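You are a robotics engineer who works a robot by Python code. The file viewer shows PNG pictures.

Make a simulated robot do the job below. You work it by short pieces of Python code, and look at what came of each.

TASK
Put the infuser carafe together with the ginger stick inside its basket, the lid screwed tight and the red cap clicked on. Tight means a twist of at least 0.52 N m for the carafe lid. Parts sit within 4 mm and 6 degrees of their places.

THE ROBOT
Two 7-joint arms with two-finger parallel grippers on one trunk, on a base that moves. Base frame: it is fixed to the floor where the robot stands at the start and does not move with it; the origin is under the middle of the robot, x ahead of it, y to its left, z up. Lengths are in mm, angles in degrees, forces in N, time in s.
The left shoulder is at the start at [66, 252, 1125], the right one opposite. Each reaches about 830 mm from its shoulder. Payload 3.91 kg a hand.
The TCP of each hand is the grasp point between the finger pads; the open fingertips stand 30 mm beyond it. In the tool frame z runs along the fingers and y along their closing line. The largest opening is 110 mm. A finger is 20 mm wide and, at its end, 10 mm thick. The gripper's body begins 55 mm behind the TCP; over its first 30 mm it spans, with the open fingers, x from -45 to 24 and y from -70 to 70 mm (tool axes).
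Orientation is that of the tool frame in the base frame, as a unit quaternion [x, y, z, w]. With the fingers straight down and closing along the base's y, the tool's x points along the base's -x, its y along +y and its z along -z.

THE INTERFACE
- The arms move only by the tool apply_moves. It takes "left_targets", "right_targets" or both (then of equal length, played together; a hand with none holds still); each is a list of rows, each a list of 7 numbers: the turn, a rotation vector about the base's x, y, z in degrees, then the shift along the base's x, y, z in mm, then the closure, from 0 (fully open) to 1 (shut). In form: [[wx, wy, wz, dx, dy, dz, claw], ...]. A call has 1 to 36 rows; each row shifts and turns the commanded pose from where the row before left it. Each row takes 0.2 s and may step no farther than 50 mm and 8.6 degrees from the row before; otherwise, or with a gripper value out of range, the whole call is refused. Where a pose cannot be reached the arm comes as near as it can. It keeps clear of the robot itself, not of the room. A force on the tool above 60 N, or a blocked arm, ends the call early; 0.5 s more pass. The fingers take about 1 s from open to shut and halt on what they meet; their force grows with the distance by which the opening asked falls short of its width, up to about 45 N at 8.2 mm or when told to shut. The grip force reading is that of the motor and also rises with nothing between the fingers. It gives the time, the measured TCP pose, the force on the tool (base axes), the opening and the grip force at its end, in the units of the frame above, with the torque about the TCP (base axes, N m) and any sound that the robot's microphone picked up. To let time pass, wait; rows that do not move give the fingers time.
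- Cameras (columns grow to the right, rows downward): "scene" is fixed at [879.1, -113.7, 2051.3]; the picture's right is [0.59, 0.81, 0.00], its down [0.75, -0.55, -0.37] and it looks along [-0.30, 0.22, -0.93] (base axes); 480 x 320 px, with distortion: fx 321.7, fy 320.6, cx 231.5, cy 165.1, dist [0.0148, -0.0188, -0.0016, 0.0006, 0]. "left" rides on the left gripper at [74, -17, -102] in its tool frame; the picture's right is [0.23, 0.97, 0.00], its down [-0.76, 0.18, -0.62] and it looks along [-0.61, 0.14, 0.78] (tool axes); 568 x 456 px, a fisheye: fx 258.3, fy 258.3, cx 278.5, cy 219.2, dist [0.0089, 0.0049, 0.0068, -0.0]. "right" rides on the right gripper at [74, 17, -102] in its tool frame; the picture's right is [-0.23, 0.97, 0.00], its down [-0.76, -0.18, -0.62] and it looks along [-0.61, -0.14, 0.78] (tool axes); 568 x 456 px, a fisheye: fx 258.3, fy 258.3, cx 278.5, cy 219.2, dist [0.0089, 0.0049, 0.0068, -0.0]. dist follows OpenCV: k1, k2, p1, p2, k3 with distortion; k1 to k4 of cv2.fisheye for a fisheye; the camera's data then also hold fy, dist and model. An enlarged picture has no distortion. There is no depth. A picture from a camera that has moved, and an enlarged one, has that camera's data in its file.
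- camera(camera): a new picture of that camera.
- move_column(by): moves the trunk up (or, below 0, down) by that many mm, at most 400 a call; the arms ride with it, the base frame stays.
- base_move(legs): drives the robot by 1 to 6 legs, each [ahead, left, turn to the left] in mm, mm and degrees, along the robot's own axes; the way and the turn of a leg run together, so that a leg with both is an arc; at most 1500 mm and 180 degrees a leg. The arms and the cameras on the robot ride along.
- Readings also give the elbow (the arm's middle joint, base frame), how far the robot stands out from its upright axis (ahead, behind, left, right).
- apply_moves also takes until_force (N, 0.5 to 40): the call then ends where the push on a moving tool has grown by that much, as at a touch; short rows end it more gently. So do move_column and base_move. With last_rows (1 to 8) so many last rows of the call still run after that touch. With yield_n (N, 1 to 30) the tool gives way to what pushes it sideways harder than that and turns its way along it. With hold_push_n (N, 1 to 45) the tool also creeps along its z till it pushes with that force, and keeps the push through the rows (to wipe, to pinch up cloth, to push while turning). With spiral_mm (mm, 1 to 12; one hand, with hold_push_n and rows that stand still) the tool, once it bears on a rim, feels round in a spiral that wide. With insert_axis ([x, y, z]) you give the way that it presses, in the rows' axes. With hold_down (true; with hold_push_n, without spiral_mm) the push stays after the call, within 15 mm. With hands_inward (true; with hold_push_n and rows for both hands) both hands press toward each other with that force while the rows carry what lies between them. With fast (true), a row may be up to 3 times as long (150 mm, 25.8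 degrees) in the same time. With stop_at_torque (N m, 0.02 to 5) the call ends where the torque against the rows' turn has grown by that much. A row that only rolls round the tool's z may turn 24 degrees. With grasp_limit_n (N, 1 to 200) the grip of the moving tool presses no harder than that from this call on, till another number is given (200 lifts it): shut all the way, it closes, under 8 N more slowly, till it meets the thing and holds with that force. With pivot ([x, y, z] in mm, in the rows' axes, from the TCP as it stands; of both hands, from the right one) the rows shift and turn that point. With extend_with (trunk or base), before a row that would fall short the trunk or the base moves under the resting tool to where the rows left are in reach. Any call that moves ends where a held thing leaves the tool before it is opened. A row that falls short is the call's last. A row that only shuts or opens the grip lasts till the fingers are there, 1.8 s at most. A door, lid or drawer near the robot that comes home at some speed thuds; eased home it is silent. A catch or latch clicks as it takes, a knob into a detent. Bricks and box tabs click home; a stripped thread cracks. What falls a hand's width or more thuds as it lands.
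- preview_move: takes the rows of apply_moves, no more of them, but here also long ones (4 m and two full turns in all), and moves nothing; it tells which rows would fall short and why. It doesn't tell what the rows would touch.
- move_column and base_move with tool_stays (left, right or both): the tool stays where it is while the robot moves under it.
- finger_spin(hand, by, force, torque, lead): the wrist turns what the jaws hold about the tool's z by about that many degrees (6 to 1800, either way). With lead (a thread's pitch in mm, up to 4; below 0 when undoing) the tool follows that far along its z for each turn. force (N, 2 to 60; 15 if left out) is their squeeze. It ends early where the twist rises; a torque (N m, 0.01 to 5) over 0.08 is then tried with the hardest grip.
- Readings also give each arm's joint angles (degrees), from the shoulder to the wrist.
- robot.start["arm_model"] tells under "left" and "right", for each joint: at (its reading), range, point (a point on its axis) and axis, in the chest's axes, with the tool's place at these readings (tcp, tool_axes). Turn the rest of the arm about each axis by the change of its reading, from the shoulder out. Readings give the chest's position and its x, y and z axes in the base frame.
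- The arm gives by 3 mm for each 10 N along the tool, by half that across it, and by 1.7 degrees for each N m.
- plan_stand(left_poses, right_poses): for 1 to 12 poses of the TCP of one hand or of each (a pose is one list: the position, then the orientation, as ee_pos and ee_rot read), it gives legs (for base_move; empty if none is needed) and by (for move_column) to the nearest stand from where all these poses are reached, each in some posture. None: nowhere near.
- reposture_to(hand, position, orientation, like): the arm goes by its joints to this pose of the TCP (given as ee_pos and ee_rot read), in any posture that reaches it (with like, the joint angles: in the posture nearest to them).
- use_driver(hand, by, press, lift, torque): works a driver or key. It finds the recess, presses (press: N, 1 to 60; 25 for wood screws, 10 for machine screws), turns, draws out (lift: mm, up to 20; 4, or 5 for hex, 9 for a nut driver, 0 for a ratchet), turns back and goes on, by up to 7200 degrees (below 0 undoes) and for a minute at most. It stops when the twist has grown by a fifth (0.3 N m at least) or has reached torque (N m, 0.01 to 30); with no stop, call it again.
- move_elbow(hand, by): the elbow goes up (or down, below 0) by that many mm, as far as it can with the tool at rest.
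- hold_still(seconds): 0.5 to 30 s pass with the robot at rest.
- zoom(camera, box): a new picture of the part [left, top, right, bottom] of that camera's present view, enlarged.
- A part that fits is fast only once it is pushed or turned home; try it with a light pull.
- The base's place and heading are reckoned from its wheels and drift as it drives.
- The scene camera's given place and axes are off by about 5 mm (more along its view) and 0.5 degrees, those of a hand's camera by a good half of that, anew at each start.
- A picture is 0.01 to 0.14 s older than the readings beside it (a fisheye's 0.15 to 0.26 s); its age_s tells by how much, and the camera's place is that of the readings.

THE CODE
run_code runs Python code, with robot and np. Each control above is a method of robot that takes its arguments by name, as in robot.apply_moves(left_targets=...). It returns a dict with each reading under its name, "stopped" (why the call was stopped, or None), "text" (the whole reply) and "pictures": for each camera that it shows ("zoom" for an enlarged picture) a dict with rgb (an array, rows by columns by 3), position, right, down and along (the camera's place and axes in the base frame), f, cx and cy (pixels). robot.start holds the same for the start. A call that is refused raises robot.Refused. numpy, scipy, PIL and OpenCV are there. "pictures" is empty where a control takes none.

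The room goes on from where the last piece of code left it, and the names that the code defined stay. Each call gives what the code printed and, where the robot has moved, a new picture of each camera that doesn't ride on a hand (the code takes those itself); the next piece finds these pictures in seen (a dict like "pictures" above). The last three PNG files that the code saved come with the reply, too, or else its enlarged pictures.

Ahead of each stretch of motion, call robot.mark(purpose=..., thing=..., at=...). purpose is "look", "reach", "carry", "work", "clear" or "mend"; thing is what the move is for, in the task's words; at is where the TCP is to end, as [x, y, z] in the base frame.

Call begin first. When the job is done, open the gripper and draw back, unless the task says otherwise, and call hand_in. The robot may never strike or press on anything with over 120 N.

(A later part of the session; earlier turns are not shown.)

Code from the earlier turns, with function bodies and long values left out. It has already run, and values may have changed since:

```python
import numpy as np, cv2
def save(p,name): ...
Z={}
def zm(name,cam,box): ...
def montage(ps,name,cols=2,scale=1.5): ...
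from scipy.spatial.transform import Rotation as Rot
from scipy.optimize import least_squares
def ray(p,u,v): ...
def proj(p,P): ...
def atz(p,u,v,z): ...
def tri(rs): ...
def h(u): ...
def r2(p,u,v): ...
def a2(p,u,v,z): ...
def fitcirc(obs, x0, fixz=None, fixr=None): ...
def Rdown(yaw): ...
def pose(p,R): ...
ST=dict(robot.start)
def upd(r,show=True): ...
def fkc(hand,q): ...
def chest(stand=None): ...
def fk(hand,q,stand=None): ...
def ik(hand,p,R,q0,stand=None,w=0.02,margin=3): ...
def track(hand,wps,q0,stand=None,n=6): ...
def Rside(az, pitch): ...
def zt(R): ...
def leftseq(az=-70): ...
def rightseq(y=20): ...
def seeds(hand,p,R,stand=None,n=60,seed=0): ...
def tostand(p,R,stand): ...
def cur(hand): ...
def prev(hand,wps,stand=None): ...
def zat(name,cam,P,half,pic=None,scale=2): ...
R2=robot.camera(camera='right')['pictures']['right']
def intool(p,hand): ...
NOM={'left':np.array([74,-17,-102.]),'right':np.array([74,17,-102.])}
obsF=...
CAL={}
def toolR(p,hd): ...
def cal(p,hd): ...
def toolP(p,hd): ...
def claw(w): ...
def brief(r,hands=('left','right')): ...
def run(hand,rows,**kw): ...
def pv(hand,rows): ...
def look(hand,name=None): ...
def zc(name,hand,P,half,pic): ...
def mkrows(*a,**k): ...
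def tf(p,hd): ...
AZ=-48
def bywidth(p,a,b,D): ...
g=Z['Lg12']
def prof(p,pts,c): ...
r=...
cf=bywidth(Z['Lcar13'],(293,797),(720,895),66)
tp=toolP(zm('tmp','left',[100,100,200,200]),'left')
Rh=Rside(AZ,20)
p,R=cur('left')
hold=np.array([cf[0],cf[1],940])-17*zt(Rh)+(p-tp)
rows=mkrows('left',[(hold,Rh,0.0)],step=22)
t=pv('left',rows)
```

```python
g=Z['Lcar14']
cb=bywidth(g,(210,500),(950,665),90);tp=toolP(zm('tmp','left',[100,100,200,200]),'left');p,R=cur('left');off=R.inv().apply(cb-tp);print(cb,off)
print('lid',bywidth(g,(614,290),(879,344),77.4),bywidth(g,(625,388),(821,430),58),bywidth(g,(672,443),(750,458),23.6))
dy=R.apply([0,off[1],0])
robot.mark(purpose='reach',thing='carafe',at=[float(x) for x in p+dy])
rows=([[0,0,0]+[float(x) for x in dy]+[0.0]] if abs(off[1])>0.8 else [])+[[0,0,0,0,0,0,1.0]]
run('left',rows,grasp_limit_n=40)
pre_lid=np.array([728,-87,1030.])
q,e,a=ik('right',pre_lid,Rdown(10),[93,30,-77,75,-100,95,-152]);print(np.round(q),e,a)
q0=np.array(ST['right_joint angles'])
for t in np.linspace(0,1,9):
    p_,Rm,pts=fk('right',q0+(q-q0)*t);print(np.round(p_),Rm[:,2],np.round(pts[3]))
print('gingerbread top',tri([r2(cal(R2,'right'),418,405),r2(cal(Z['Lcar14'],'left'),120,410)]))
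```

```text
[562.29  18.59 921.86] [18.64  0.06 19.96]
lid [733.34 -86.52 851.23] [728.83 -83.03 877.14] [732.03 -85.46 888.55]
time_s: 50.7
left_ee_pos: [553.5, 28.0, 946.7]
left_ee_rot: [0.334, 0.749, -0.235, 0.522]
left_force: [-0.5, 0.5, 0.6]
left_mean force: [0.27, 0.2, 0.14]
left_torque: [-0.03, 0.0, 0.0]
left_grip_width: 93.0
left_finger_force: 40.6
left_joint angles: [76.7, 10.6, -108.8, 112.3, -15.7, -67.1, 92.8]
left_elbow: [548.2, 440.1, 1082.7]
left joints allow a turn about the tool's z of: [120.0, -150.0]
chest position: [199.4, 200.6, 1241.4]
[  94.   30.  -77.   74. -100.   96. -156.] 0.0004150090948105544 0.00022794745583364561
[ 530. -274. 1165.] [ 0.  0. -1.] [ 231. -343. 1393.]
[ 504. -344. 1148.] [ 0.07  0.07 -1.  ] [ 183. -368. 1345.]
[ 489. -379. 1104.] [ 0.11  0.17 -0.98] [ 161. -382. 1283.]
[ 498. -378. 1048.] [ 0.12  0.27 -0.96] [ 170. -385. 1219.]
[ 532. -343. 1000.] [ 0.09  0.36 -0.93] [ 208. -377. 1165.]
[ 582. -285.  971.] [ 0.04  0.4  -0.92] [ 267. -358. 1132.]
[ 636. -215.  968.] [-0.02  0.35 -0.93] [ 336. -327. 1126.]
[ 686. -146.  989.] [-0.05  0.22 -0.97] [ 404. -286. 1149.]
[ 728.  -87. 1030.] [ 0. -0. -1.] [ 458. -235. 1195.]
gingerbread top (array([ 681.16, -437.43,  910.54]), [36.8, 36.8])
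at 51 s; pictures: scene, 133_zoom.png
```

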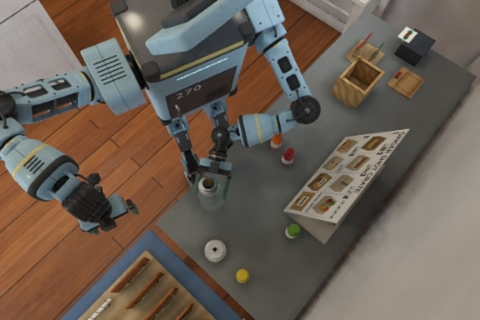

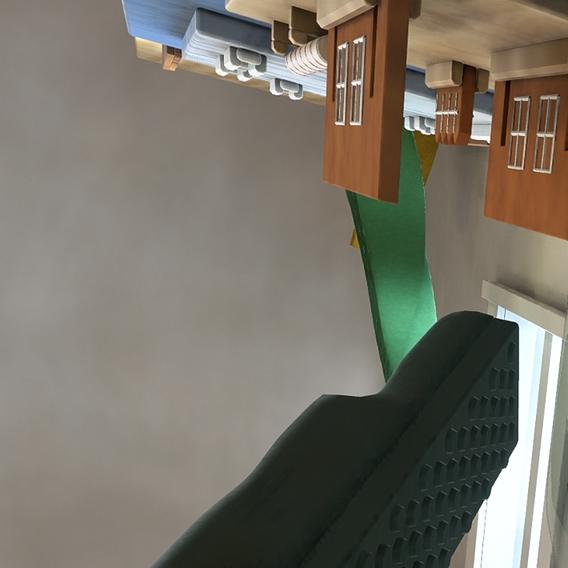

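```python
pre_lid=np.array([715,-105,1105.])
q,e,a=ik('right',pre_lid,Rdown(10),[100,33,-77,75,-98,100,-152]);print(np.round(q),e,a)
zs=[fk('right',q0+(q-q0)*t)[0] for t in np.linspace(0,1,9)];print(np.round(zs))
if min(z[2] for z in zs)>1005:
    robot.mark(purpose='reach',thing='carafe lid',at=[731,-85,894])
    r=upd(robot.reposture_to(hand='right',position=[float(x) for x in pre_lid],orientation=[float(x) for x in Rdown(10).as_quat()],like=[float(x) for x in q]),False);brief(r)
    R15=look('right'); zc('Rl15','right',[731,-85,870],40,R15)
    rows=mkrows('right',[([730,-86,990],Rdown(15),claw(90)),([731,-85,945],Rdown(15),claw(90))],step=30)
    t=pv('right',rows)
    if 'short' not in t:
        run('right',rows)
        R16=look('right','r.png'); zc('Rl16','right',[731,-85,870],65,R16)
```

```text
[ 101.   33.  -76.   77.  -95.  102. -155.] 0.00025842901080181974 0.0002016280818284224
[[ 530. -274. 1165.]
 [ 503. -341. 1156.]
 [ 488. -374. 1120.]
 [ 497. -372. 1075.]
 [ 531. -341. 1036.]
 [ 580. -288. 1019.]
 [ 633. -224. 1026.]
 [ 679. -160. 1056.]
 [ 715. -105. 1105.]]
time_s: 55.4
left_ee_pos: [553.5, 27.9, 946.6]
left_ee_rot: [0.334, 0.749, -0.235, 0.522]
left_force: [0.5, 0.1, -0.1]
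left_torque: [-0.02, -0.01, 0.01]
left_grip_width: 93.0
left_finger_force: 40.9
left_joint angles: [76.7, 10.6, -108.7, 112.4, -15.7, -67.2, 92.6]
left_elbow: [550.8, 438.8, 1080.0]
right_ee_pos: [714.7, -106.1, 1104.9]
right_ee_rot: [-0.089, 0.996, 0.0, 0.002]
right_force: [0.1, 0.2, 0.3]
right_torque: [0.01, 0.04, -0.04]
right_grip_width: 110.1
right_finger_force: 0.0
right_joint angles: [100.6, 33.4, -75.3, 77.0, -95.2, 102.3, -155.6]
right_elbow: [449.7, -249.5, 1230.2]
chest position: [199.7, 200.6, 1241.0]
tool by camera [ 715.55 -105.6  1104.66]
preview: every row is in reach
time_s: 57.1
right_ee_pos: [730.8, -84.4, 944.1]
right_ee_rot: [-0.129, 0.992, -0.001, -0.003]
right_force: [-0.2, 0.0, 0.2]
right_torque: [0.0, 0.03, -0.01]
right_grip_width: 90.3
right_finger_force: 0.2
right_joint angles: [87.6, 28.3, -81.1, 69.9, -103.2, 87.0, -162.1]
right_elbow: [457.5, -226.5, 1161.2]
right joints allow a turn about the tool's z of: [360.0, -10.0]
chest position: [199.7, 200.5, 1241.0]
tool by camera [730.74 -84.15 944.48]
at 57 s; pictures: scene, Rl15.png, r.png, Rl16.png
```

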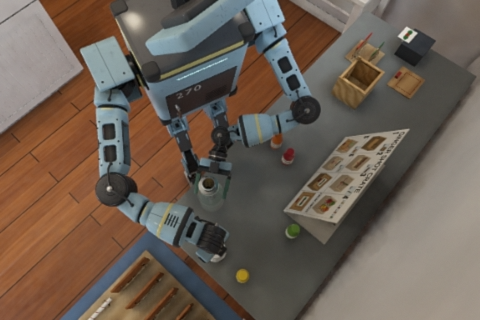

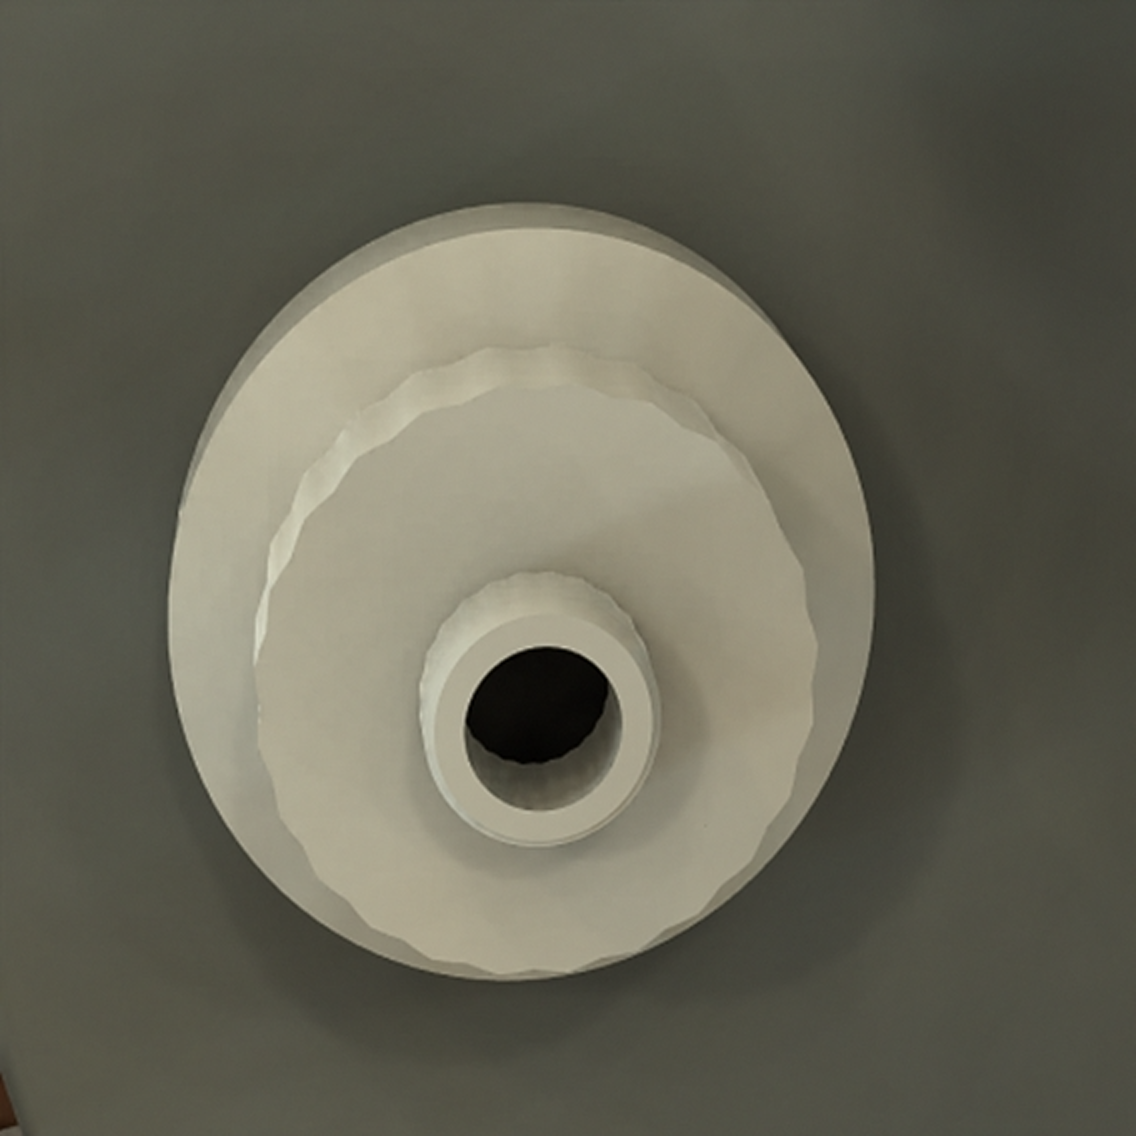

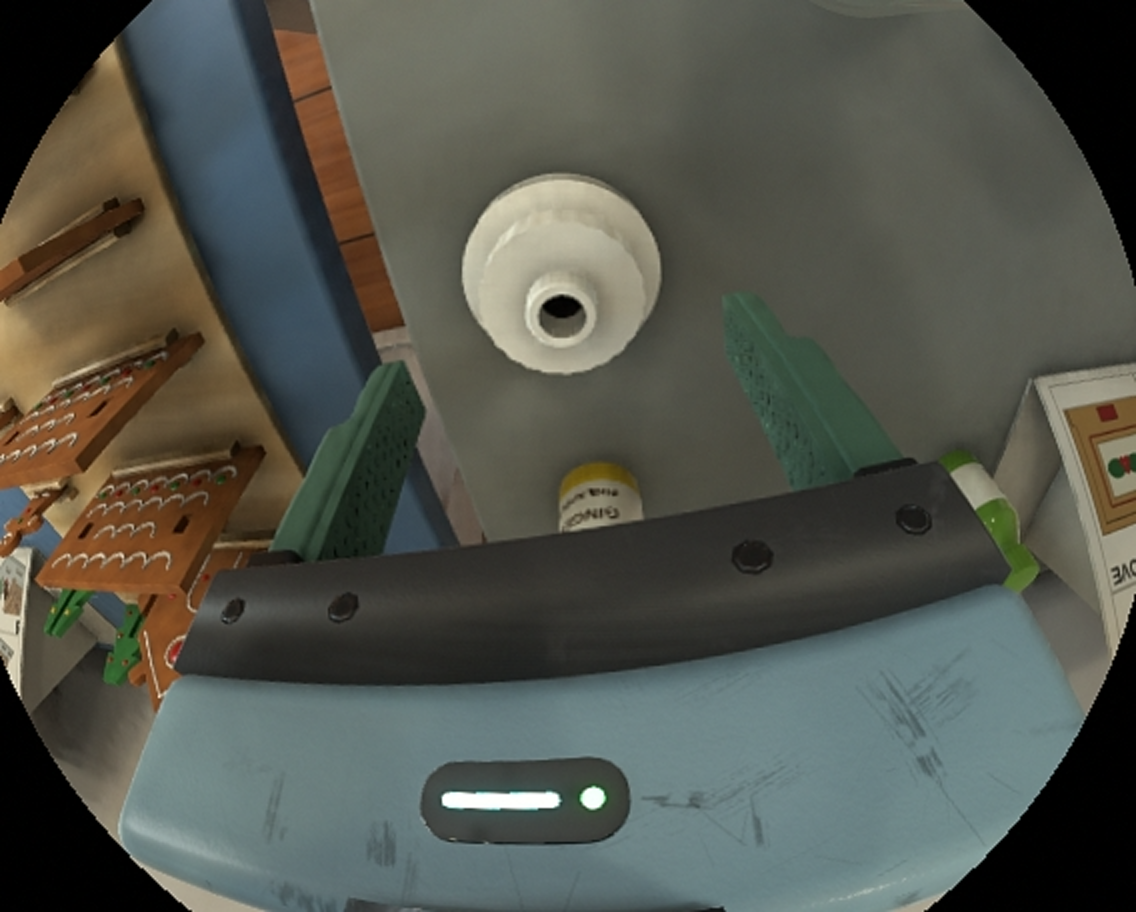

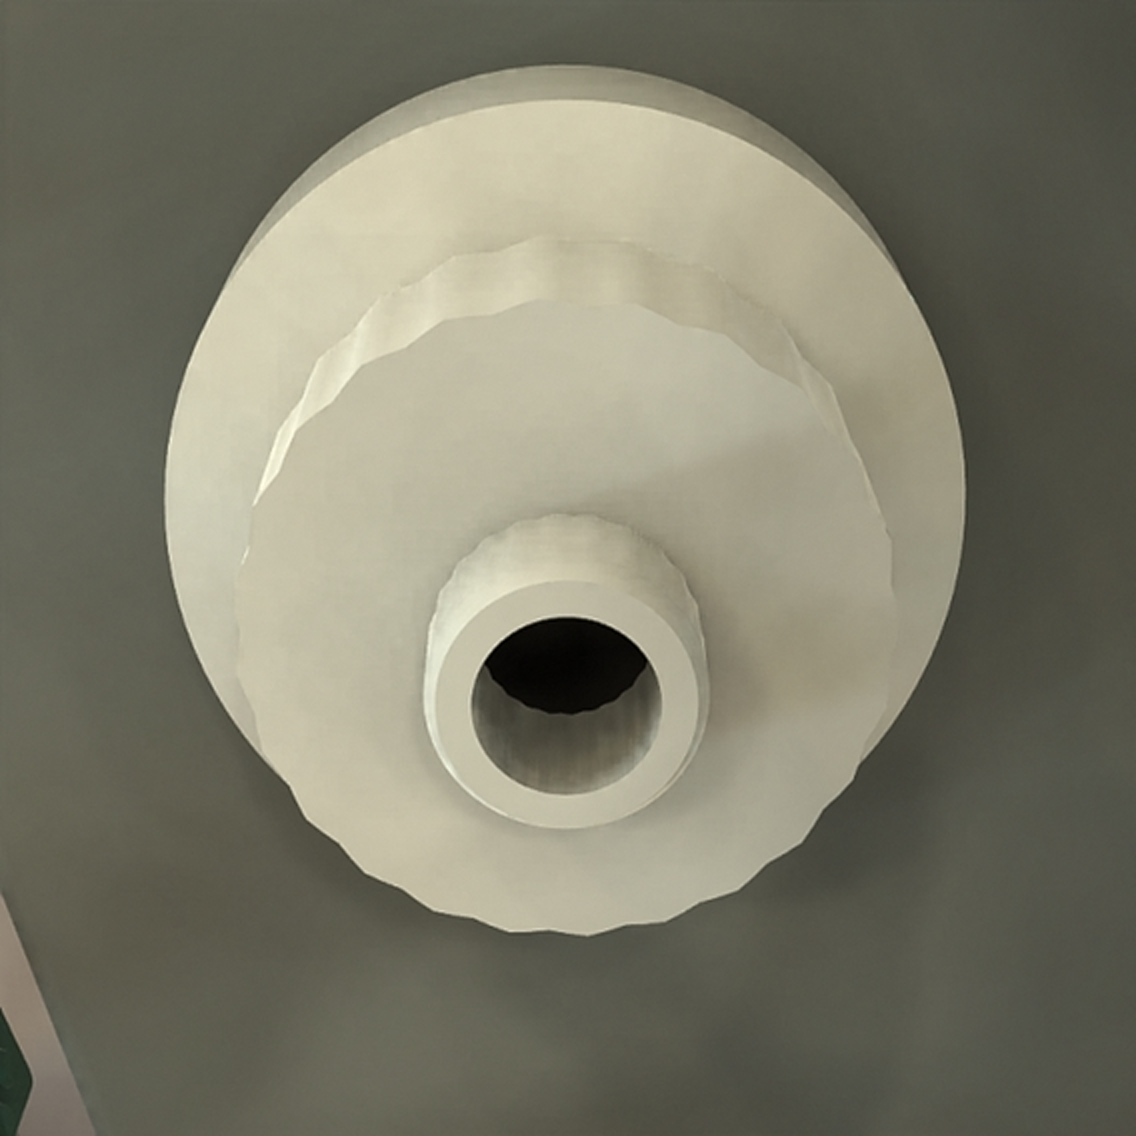

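```python
def edgefit(p,c,z,r,band=1.5,n=120,arc=None,fixr=None,sign=0):
    """refine a level circle by image gradients along its radii"""
    im=cv2.GaussianBlur(np.asarray(p['rgb']).astype(np.float32),(0,0),0.8);pts=[]
    for a in (np.linspace(0,2*np.pi,n,endpoint=False) if arc is None else np.radians(np.linspace(arc[0],arc[1],n))):
        rr=np.linspace(r-band,r+band,41);P=np.c_[c[0]+rr*np.cos(a),c[1]+rr*np.sin(a),np.full(41,z)]
        uv=proj(p,P).astype(np.float32)
        if uv.min()<1 or uv[:,0].max()>im.shape[1]-2 or uv[:,1].max()>im.shape[0]-2: continue
        v=cv2.remap(im,uv[None,:,0],uv[None,:,1],cv2.INTER_LINEAR)[0];gr=np.linalg.norm(np.gradient(v,axis=0),axis=1);k=np.argmax(gr)
        if 1<k<39: pts.append((P[k,0],P[k,1]))
    pts=np.array(pts)
    s=least_squares(lambda x:np.hypot(pts[:,0]-x[0],pts[:,1]-x[1])-(fixr or x[2]),[c[0],c[1],r],loss='cauchy',f_scale=0.15)
    return s.x,len(pts),float(np.median(abs(s.fun)))
sk15=[(545,228),(168,615),(875,590),(505,980),(290,330),(770,322),(230,840),(790,830)]
sk16=[(566,99),(165,495),(965,485),(290,205),(845,205),(225,720),(905,708)]
ho15=[(546,646),(464,730),(623,722),(541,810)];ho16=[(567,617),(471,707),(662,705),(566,794)]
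print('skirt',fitcirc([(Z['Rl15'],sk15),(Z['Rl16'],sk16)],[731,-85,861,38.7]))
print('hole',fitcirc([(Z['Rl15'],ho15),(Z['Rl16'],ho16)],[731,-85,896,8]))
for z in (858,861): print(z,fitcirc([(Z['Rl15'],sk15)],[731,-85,861,38.7],fixz=z)[0],fitcirc([(Z['Rl16'],sk16)],[731,-85,861,38.7],fixz=z)[0])
for z in (892,896): print(z,fitcirc([(Z['Rl15'],ho15)],[731,-85,861,8],fixz=z)[0],fitcirc([(Z['Rl16'],ho16)],[731,-85,861,8],fixz=z)[0])
Z['Ll16']=cal(zm('Ll16','left',[270,60,380,170]),'left');montage([Z['Ll16']],'a.png',1,2)
```

```text
skirt (array([742.54, -85.48, 824.68,  43.45]), array([-2.2, -0.1, -2. ,  0.4, -1.3, -2.2,  1.3, -1.5,  1.9, -0.6,  1.9,
        1.1,  2.7, -0.5,  1.2]))
hole (array([746.59, -84.73, 854.22,   9.28]), array([-0.3,  0.4, -1. , -0.4,  0.2, -0.3,  1. ,  0.3]))
858 [734.93 -88.25 858.    38.8 ] [728.81 -84.98 858.    37.35]
861 [734.14 -88.39 861.    38.46] [727.69 -85.03 861.    36.74]
892 [735.37 -87.5  892.     7.99] [729.2  -84.94 892.     7.62]
896 [734.19 -87.72 896.     7.89] [727.35 -85.03 896.     7.42]
at 57 s; pictures: a.png
```

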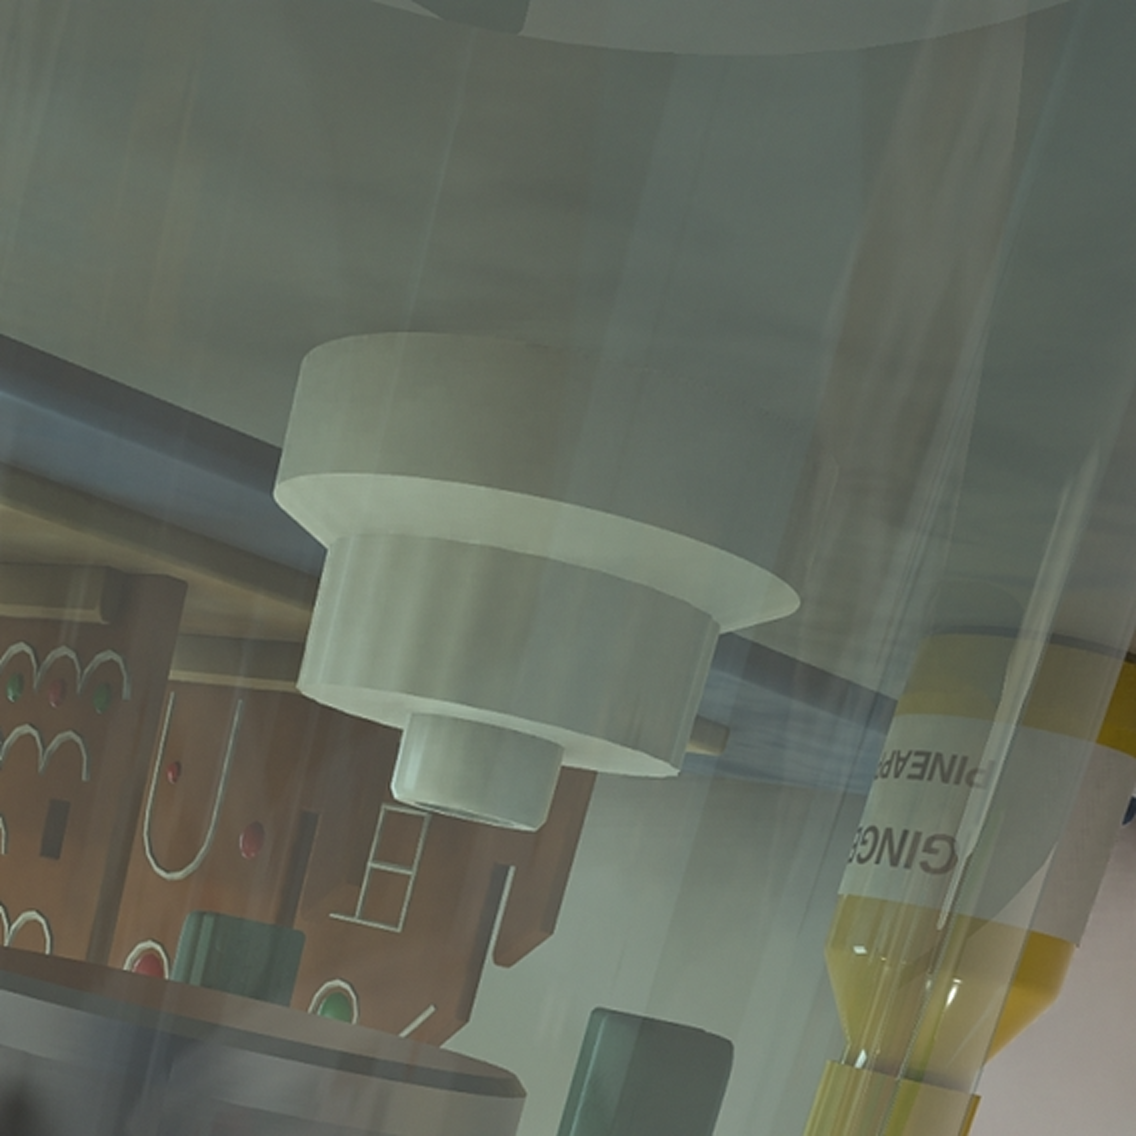

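```python
g=Z['Ll16'];p,R=cur('right')
def near(pic,u,v,P):
    o,d=r2(pic,u,v);return o+d*((np.array(P)-o)@d)
for uv,y in (((247,921),-50),((665,1021),50)):
    P=p+R.apply([0,y,30]);print('finger',P,near(g,*uv,P)-P)
for n,a,b in (('skirt',(274,492),(800,603)),('knob',(299,688),(680,772)),('spout',(391,795),(541,828)),('knobfoot',(328,545),(719,625))):
    P=bywidth(g,a,b,1.0);o=g['position'];k=np.linalg.norm(np.array([731,-85])-o[:2])/np.linalg.norm((P-o)[:2]);print(n,'D',k,o+(P-o)*k)
print('bottom',near(g,304,357,[731-22,-85-32,840]))
# bundle: right camera turn and shift from fingertips and the two lid views
def recal(pic,hd,x):
    Rt_=toolR(pic,hd);q=dict(pic);q['position']=pic['position']+Rt_.apply(x[:3]-CAL[hd])
    D=Rt_*Rot.from_rotvec(np.radians(x[3:6]))*Rt_.inv()
    for k in ('right','down','along'): q[k]=D.apply(pic[k])
    return q
bo15=[(520,202),(400,228),(640,226),(290,305)];bo16=[(566,65),(420,95),(715,96),(310,165),(825,168)]
def res(x):
    out=[]
    for n,u,v,s,y in obsF['right']:
        q=recal(tf(Z[n],'right'),'right',x);out+=list((proj(q,np.array([s*9.6,y,30.]))[0]-[u,v])/3)
    for nm,sk_,ho_,bo_,d in (('Rl15',sk15,ho15,bo15,x[13:16]),('Rl16',sk16,ho16,bo16,-x[13:16])):
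        q=recal(Z[nm],'right',x);q['position']=q['position']+d
        for pts,z,r_ in ((sk_,x[8],x[9]),(ho_,x[10],x[11]),(bo_,x[12],x[9])):
            for u,v in pts:
                P=a2(q,u,v,z);out.append((np.hypot(P[0]-x[6],P[1]-x[7])-r_)/0.15)
    out+=list(x[13:16]/0.7)+list(x[3:6]/1.5)
    return out
s=least_squares(res,np.r_[CAL['right'],0,0,0,731,-85,855,39,892,8,838,0,0,0]);print(s.x,np.round(s.fun,1))
```

```text
finger [ 743.42 -132.82  914.16] [-1.63 -1.89  3.99]
finger [717.84 -36.15 914.04] [-0.91 -1.59  3.73]
skirt D 77.77486274479244 [729.56 -87.07 857.71]
knob D 58.07749256830776 [729.63 -86.97 883.22]
spout D 23.205865804599085 [729.53 -87.12 895.11]
knobfoot D 58.213944817521025 [729.35 -87.37 862.96]
bottom [ 707.09 -119.07  839.78]
[ -6.13  -5.45   4.83  -0.56   0.84  -0.52 733.67 -85.26 844.37  40.2
 883.48   8.12 827.03  -0.82   0.7   -0.41] [ 0.3 -0.1 -0.4  0.2  0.2  0.  -0.2 -0.1 -0.6 -0.6  0.7 -0.7 -0.8  1.9
  4.2 -3.1  0.2 -0.3  1.8  0.1  0.8  0.3 -0.5 -1.8 -1.4 -2.5 -0.7  0.1
  1.4  1.3  0.1 -0.8  1.5 -1.6 -0.8  0.  -0.5  0.6 -0.2  1.8 -1.2  1.
 -0.6 -0.4  0.6 -0.3]
at 57 s; pictures: none, as the robot has not moved
```

```python
p,R=cur('right')
rows=mkrows('right',[(p+[-0.2,-0.7,-53],R,claw(78))],step=18)
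robot.mark(purpose='reach',thing='carafe lid',at=[float(x) for x in p+[-0.2,-0.7,-53]])
run('right',rows)
R17=look('right'); zc('Rl17','right',[731,-85,865],90,R17)
Z['Ll17']=cal(zm('Ll17','left',[270,60,380,170]),'left');montage([Z['Ll17']],'a.png',1,2)
```

```text
time_s: 58.7
right_ee_pos: [731.7, -83.7, 891.4]
right_ee_rot: [-0.129, 0.992, -0.001, -0.004]
right_force: [0.2, 0.3, 0.3]
right_torque: [0.0, -0.03, -0.01]
right_grip_width: 76.6
right_finger_force: 0.1
right_joint angles: [83.6, 26.1, -82.7, 64.9, -105.1, 81.7, -164.3]
right_elbow: [456.9, -210.7, 1137.6]
right joints allow a turn about the tool's z of: [360.0, -10.0]
chest position: [199.7, 200.6, 1241.1]
tool by camera [730.47 -83.46 891.22]
at 59 s; pictures: scene, Rl17.png, a.png
```

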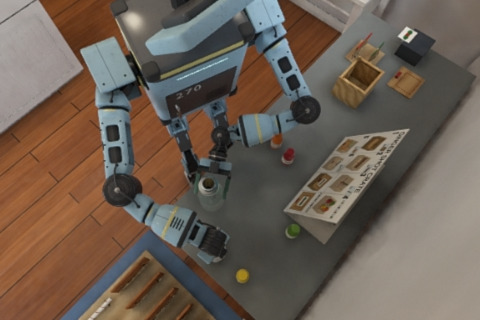

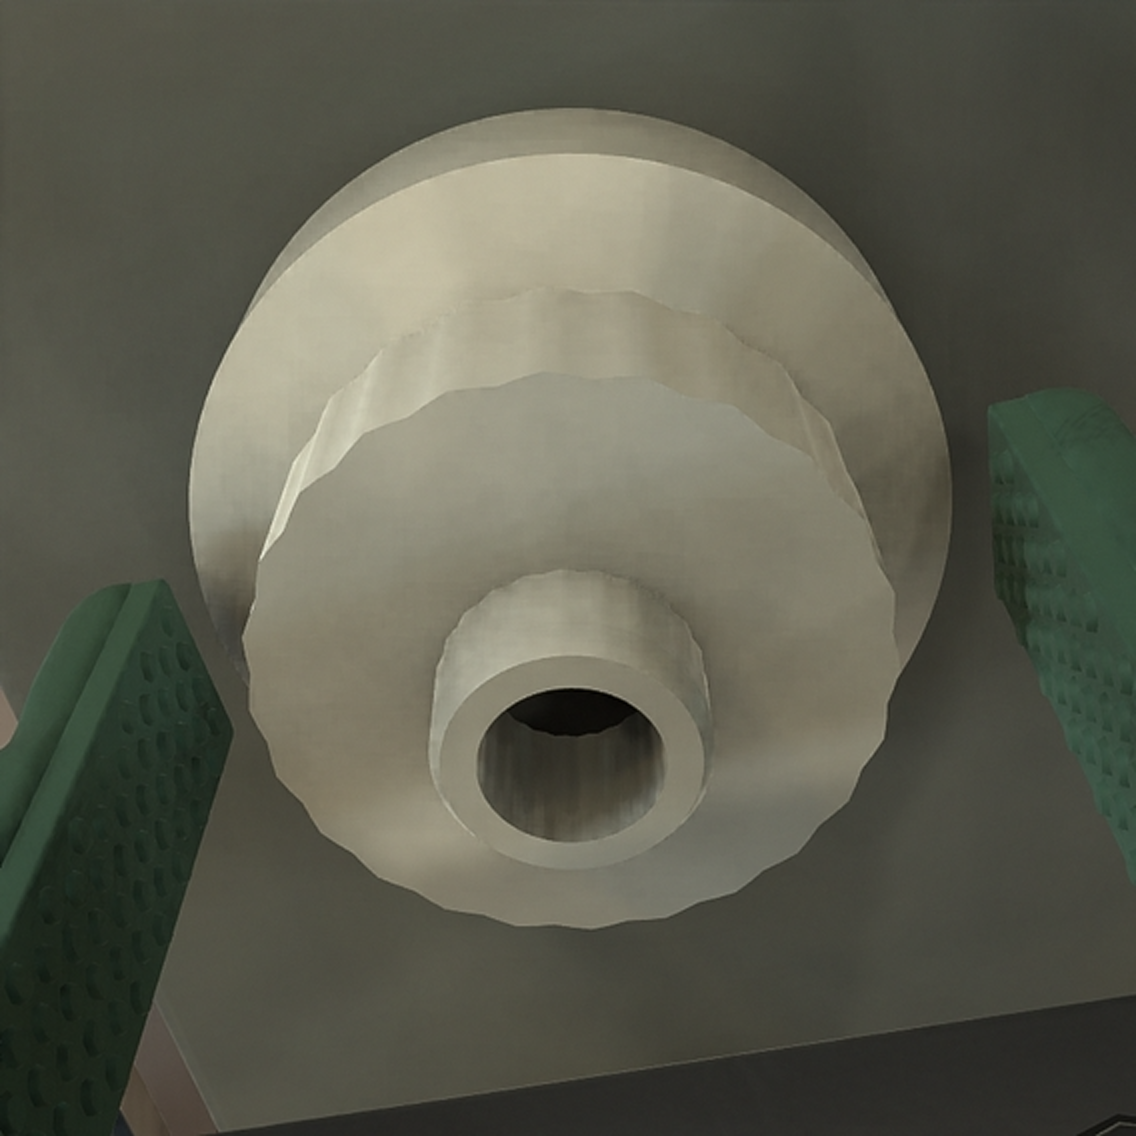

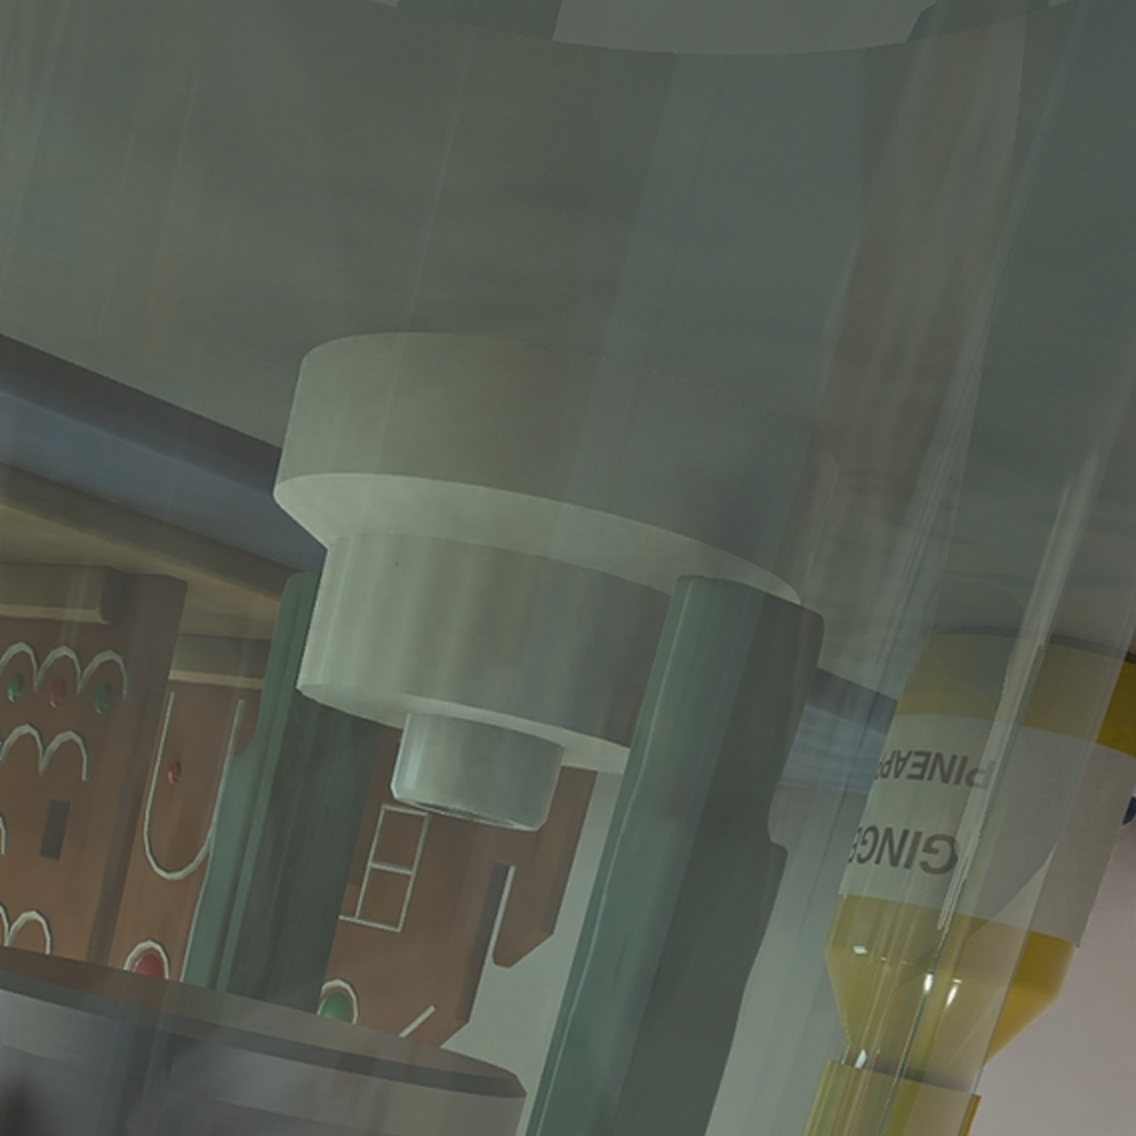

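```python
sk17=[(570,153),(190,495),(951,485),(300,250),(840,248),(225,630),(920,630)]
ho17=[(571,688),(477,765),(665,765),(571,842)]
bo17=[(570,108),(430,134),(710,133),(320,203),(820,200)]
g=tf(Z['Rl17'],'right')
for r_ in (38,38.5,39): print('skirt',fitcirc([(g,sk17)],[0,0,37,38],fixr=r_)[0])
for z in (0,1,2,3): print('hole',fitcirc([(g,ho17)],[0,0,0,8],fixz=z)[0])
print('tips',[a2(g,u,v,30) for u,v in [(163,578),(234,735),(988,404),(995,595)]])
g=Z['Ll17'];p,R=cur('right');lat=np.array([0.58,0.815,0])
a_=near(g,240,755,p+R.apply([0,-48,10]));b_=near(g,787,848,p+R.apply([0,48,10]))
o=g['position']
def azim(u,v):
    d=r2(g,u,v)[1];return np.arctan2(d[1],d[0])
print('lid az',np.degrees((azim(274,492)+azim(800,603))/2))
# finger silhouettes: model with x offset
for dx in (-2,0,2):
    T=np.array([729.55,-87.05,0])+R.apply([dx,1,0])
    f=lambda x,y:np.degrees(np.arctan2(*((T+R.apply([x,y,0]))-o)[[1,0]]))
    print(dx,f(9.6,38.3),f(9.6,-38.3))
print('seen near pad edge',np.degrees(azim(681,577)),np.degrees(azim(530,1130)),'far pad edge',np.degrees(azim(228,992)),np.degrees(azim(290,700)))
```

```text
skirt [ 1.2  -0.64 34.79 38.  ]
skirt [ 0.3  -0.83 36.51 38.5 ]
skirt [-0.6  -1.02 38.23 39.  ]
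hole [-0.37 -1.35  0.    7.9 ]
hole [-1.1  -1.51  1.    7.99]
hole [-1.83 -1.67  2.    8.07]
hole [-2.56 -1.82  3.    8.15]
tips [array([  9.9 , -40.21,  30.  ]), array([ -9.65, -40.29,  30.  ]), array([ 9.52, 40.24, 30.  ]), array([-10.86,  40.03,  30.  ])]
lid az -35.00186977202759
-2 -31.244018716747398 -39.79381627954397
0 -31.52185084453768 -40.05596440133404
2 -31.80227825977738 -40.31981099622975
seen near pad edge -31.273739345291087 -31.192128350963337 far pad edge -40.01788584028309 -40.14599667647456
at 59 s; pictures: none, as the robot has not moved
```

```python
g=tf(R16,'right');print('90.3:',[a2(g,u,v,30) for u,v in [(403,361),(426,411),(723,296),(724,345)]])
g=tf(R2,'right');print('110:',[a2(g,u,v,30) for u,v in [(375,368),(398,413),(756,291),(756,340)]])
g=tf(Z['Lb6'],'left');print('left 75:',[a2(g,u,v,30) for u,v in [(121,393),(1033,588),(947,768)]])
g=tf(Z['Lb3'],'left');print('left 80.9:',[a2(g,u,v,30) for u,v in [(96,352),(1083,564),(997,750)]])
g=tf(Z['Lb8'],'left');print('left 44.6:',[a2(g,u,v,30) for u,v in [(312,426),(862,544)]])
r=robot.camera(camera='right');print(r['text']);montage([r['pictures']['right']],'r.png',1,2)
```

```text
90.3: [array([  9.76, -45.67,  30.  ]), array([ -8.51, -45.52,  30.  ]), array([ 9.36, 45.46, 30.  ]), array([-5.89, 44.76, 30.  ])]
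110: [array([  9.83, -54.98,  30.  ]), array([ -7.06, -54.59,  30.  ]), array([ 9.3 , 54.97, 30.  ]), array([-6.04, 54.46, 30.  ])]
left 75: [array([  9.46, -37.86,  30.  ]), array([ 9.75, 37.92, 30.  ]), array([-9.18, 37.67, 30.  ])]
left 80.9: [array([  9.35, -40.83,  30.  ]), array([ 9.58, 40.84, 30.  ]), array([-9.97, 41.07, 30.  ])]
left 44.6: [array([  9.48, -22.85,  30.  ]), array([ 9.61, 22.84, 30.  ])]
taken
at 59 s; pictures: r.png
```

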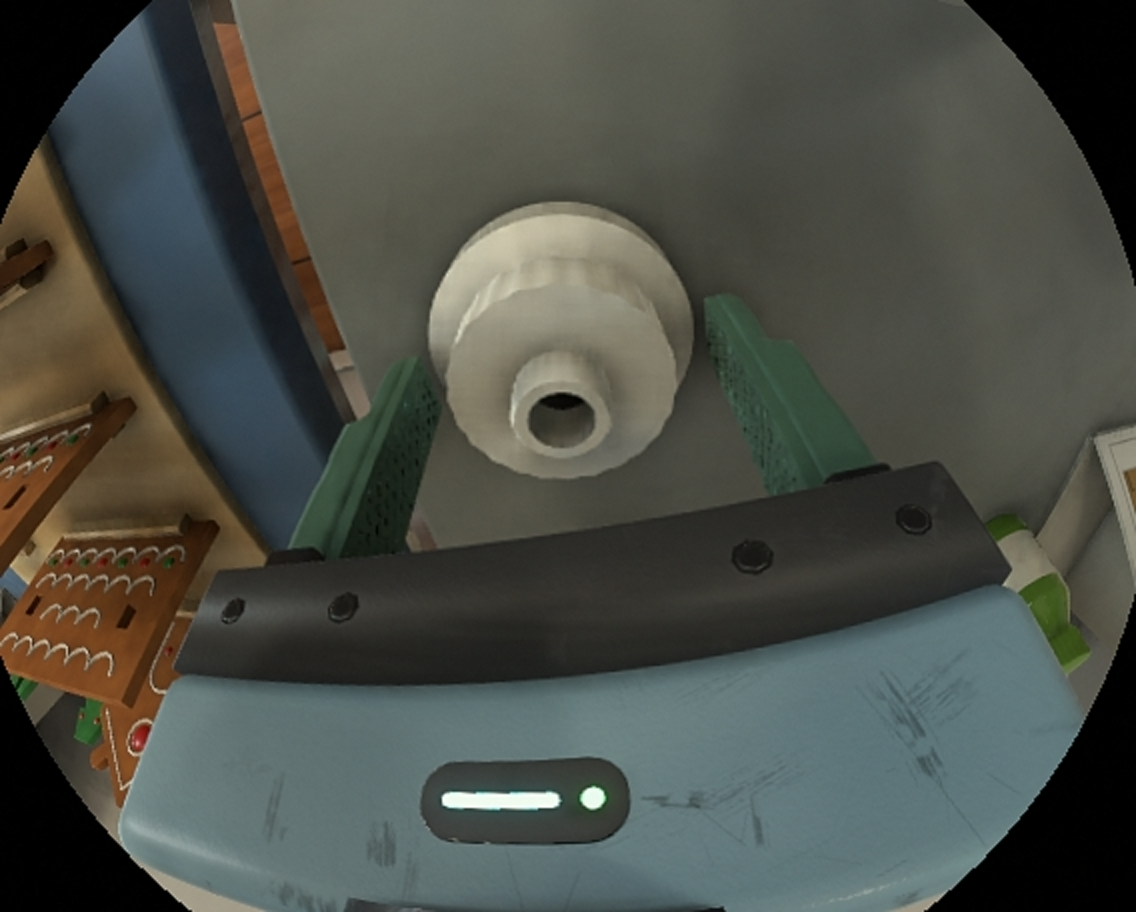

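```python
def settle(t=0.5):
    r=upd(robot.hold_still(seconds=t),False);return r
settle()
R17=look('right'); zc('Rl17b','right',[731,-85,865],90,R17)
g=tf(Z['Rl17b'],'right')
for z in (35,36,37): print('skirt',z,edgefit(g,[0,-0.8],z,38.5,band=2.5,arc=(-85,85)))
for z in (-1,0,1): print('hole',z,edgefit(g,[-0.5,-1.3],z,7.9,band=1.5))
Z['Ll17']=cal(zm('Ll17','left',[270,60,380,170]),'left');montage([Z['Ll17']],'a.png',1,2)
print(ST['right_ee_pos'],ST['right_ee_rot'],ST['right_grip_width'])
```

```text
tool by camera [730.49 -83.49 891.13]
skirt 35 (array([ 0.53, -1.19, 38.39]), 116, 0.04058549967804126)
skirt 36 (array([-0.03, -1.3 , 38.72]), 117, 0.04810401654648899)
skirt 37 (array([-0.54, -1.41, 38.99]), 118, 0.04821825085205589)
hole -1 (array([ 0.37, -1.39,  7.88]), 120, 0.03589919547803344)
hole 0 (array([-0.36, -1.54,  7.96]), 120, 0.035094393108478616)
hole 1 (array([-1.08, -1.71,  8.05]), 120, 0.03810931867397649)
[731.7, -83.8, 891.4] [-0.129, 0.992, -0.001, -0.004] 76.6
at 59 s; pictures: scene, Rl17b.png, a.png
```

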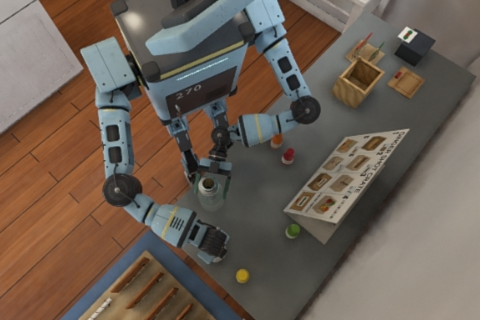

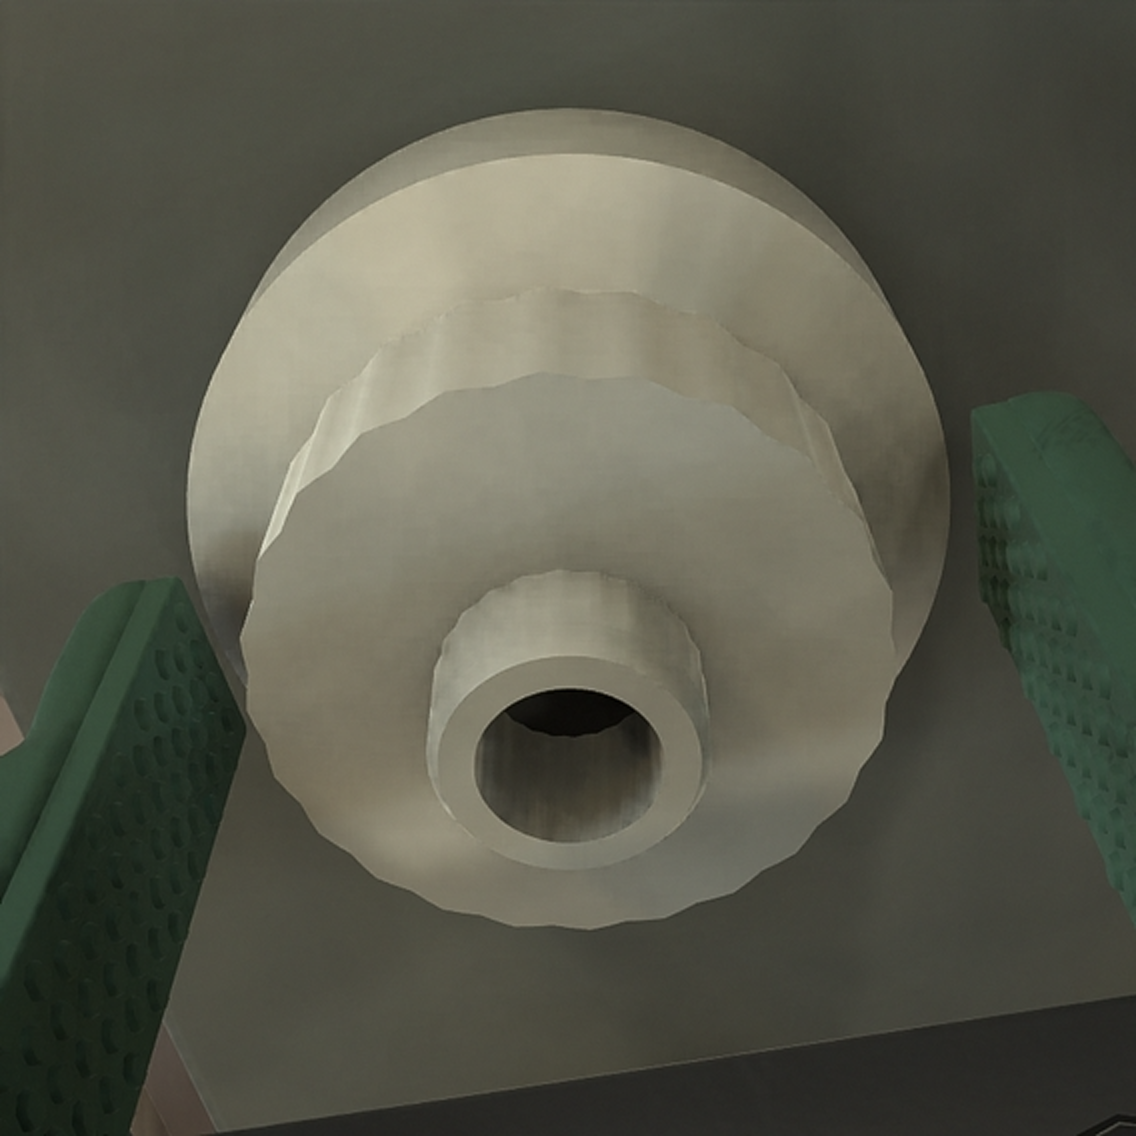

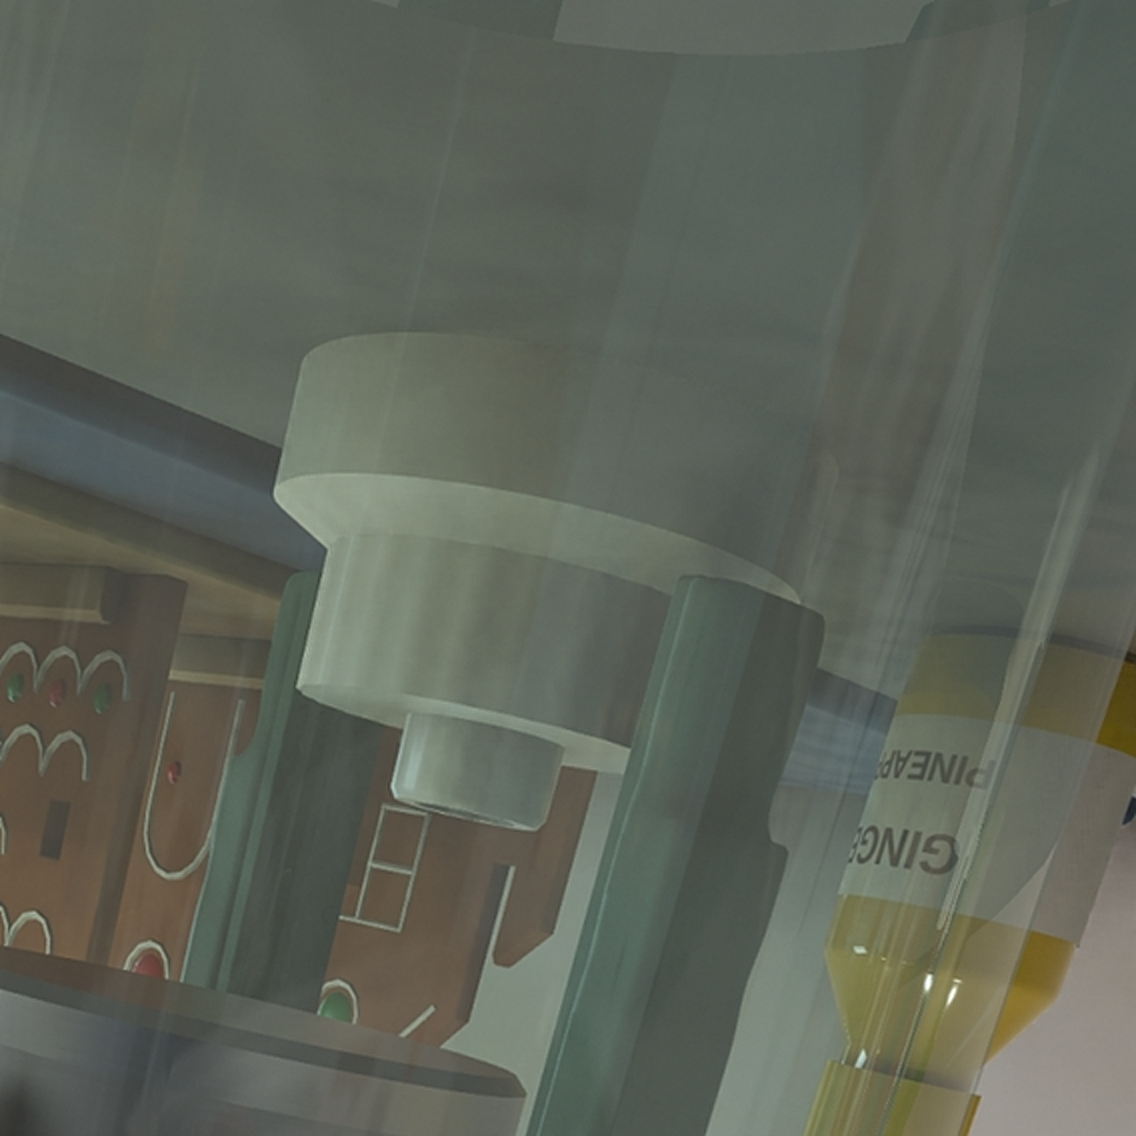

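```python
robot.mark(purpose='reach',thing='carafe lid',at=[731.5,-85,891])
run('right',[[0,0,0,0,0,0,1.0]],grasp_limit_n=200)
p,R=cur('right')
pre=[[0,0,0,0,0,d,1.0] for d in (3,7)]
rows=pre+mkrows('right',[([728,-84,980],Rdown(17),1),([670,-52,1125],Rdown(32),1),([563.5,13,1122],Rdown(56),1)],step=28,ang=7,blend=0.5,start=(p+[0,0,10],R))
t=pv('right',rows)
if 'short' not in t and 54<ST['right_grip_width']<60:
    robot.mark(purpose='carry',thing='carafe lid',at=[563.5,13,1075])
    run('right',rows);settle()
    R18=look('right','r.png'); zc('Rl18','right',[563.5,13,1060],90,R18)
    zat('S18','scene',[563,15,1050],45,seen['scene']);
```

```text
time_s: 60.3
right_ee_pos: [731.9, -84.1, 891.7]
right_ee_rot: [-0.129, 0.992, -0.001, -0.003]
right_force: [-0.6, 0.8, 0.6]
right_mean force: [-0.22, 0.22, 0.32]
right_torque: [-0.01, 0.02, 0.03]
right_grip_width: 56.1
right_finger_force: 44.3
right_joint angles: [83.6, 26.2, -82.7, 65.0, -105.2, 81.7, -164.3]
right_elbow: [456.9, -210.7, 1137.6]
right joints allow a turn about the tool's z of: [360.0, -10.0]
chest position: [199.7, 200.6, 1241.0]
preview: every row is in reach
time_s: 64.0
right_ee_pos: [562.4, 11.8, 1121.8]
right_ee_rot: [-0.471, 0.882, 0.002, -0.002]
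right_force: [-0.4, -0.3, -0.5]
right_torque: [0.0, 0.0, -0.02]
right_grip_width: 56.1
right_finger_force: 44.3
right_joint angles: [102.8, 36.0, -75.9, 115.4, -83.8, 102.6, -164.4]
right_elbow: [439.4, -262.8, 1242.6]
right joints allow a turn about the tool's z of: [340.0, 0.0]
chest position: [199.9, 200.5, 1240.9]
tool by camera [ 562.05   11.96 1123.08]
at 64 s; pictures: scene, r.png, Rl18.png, S18.png
```

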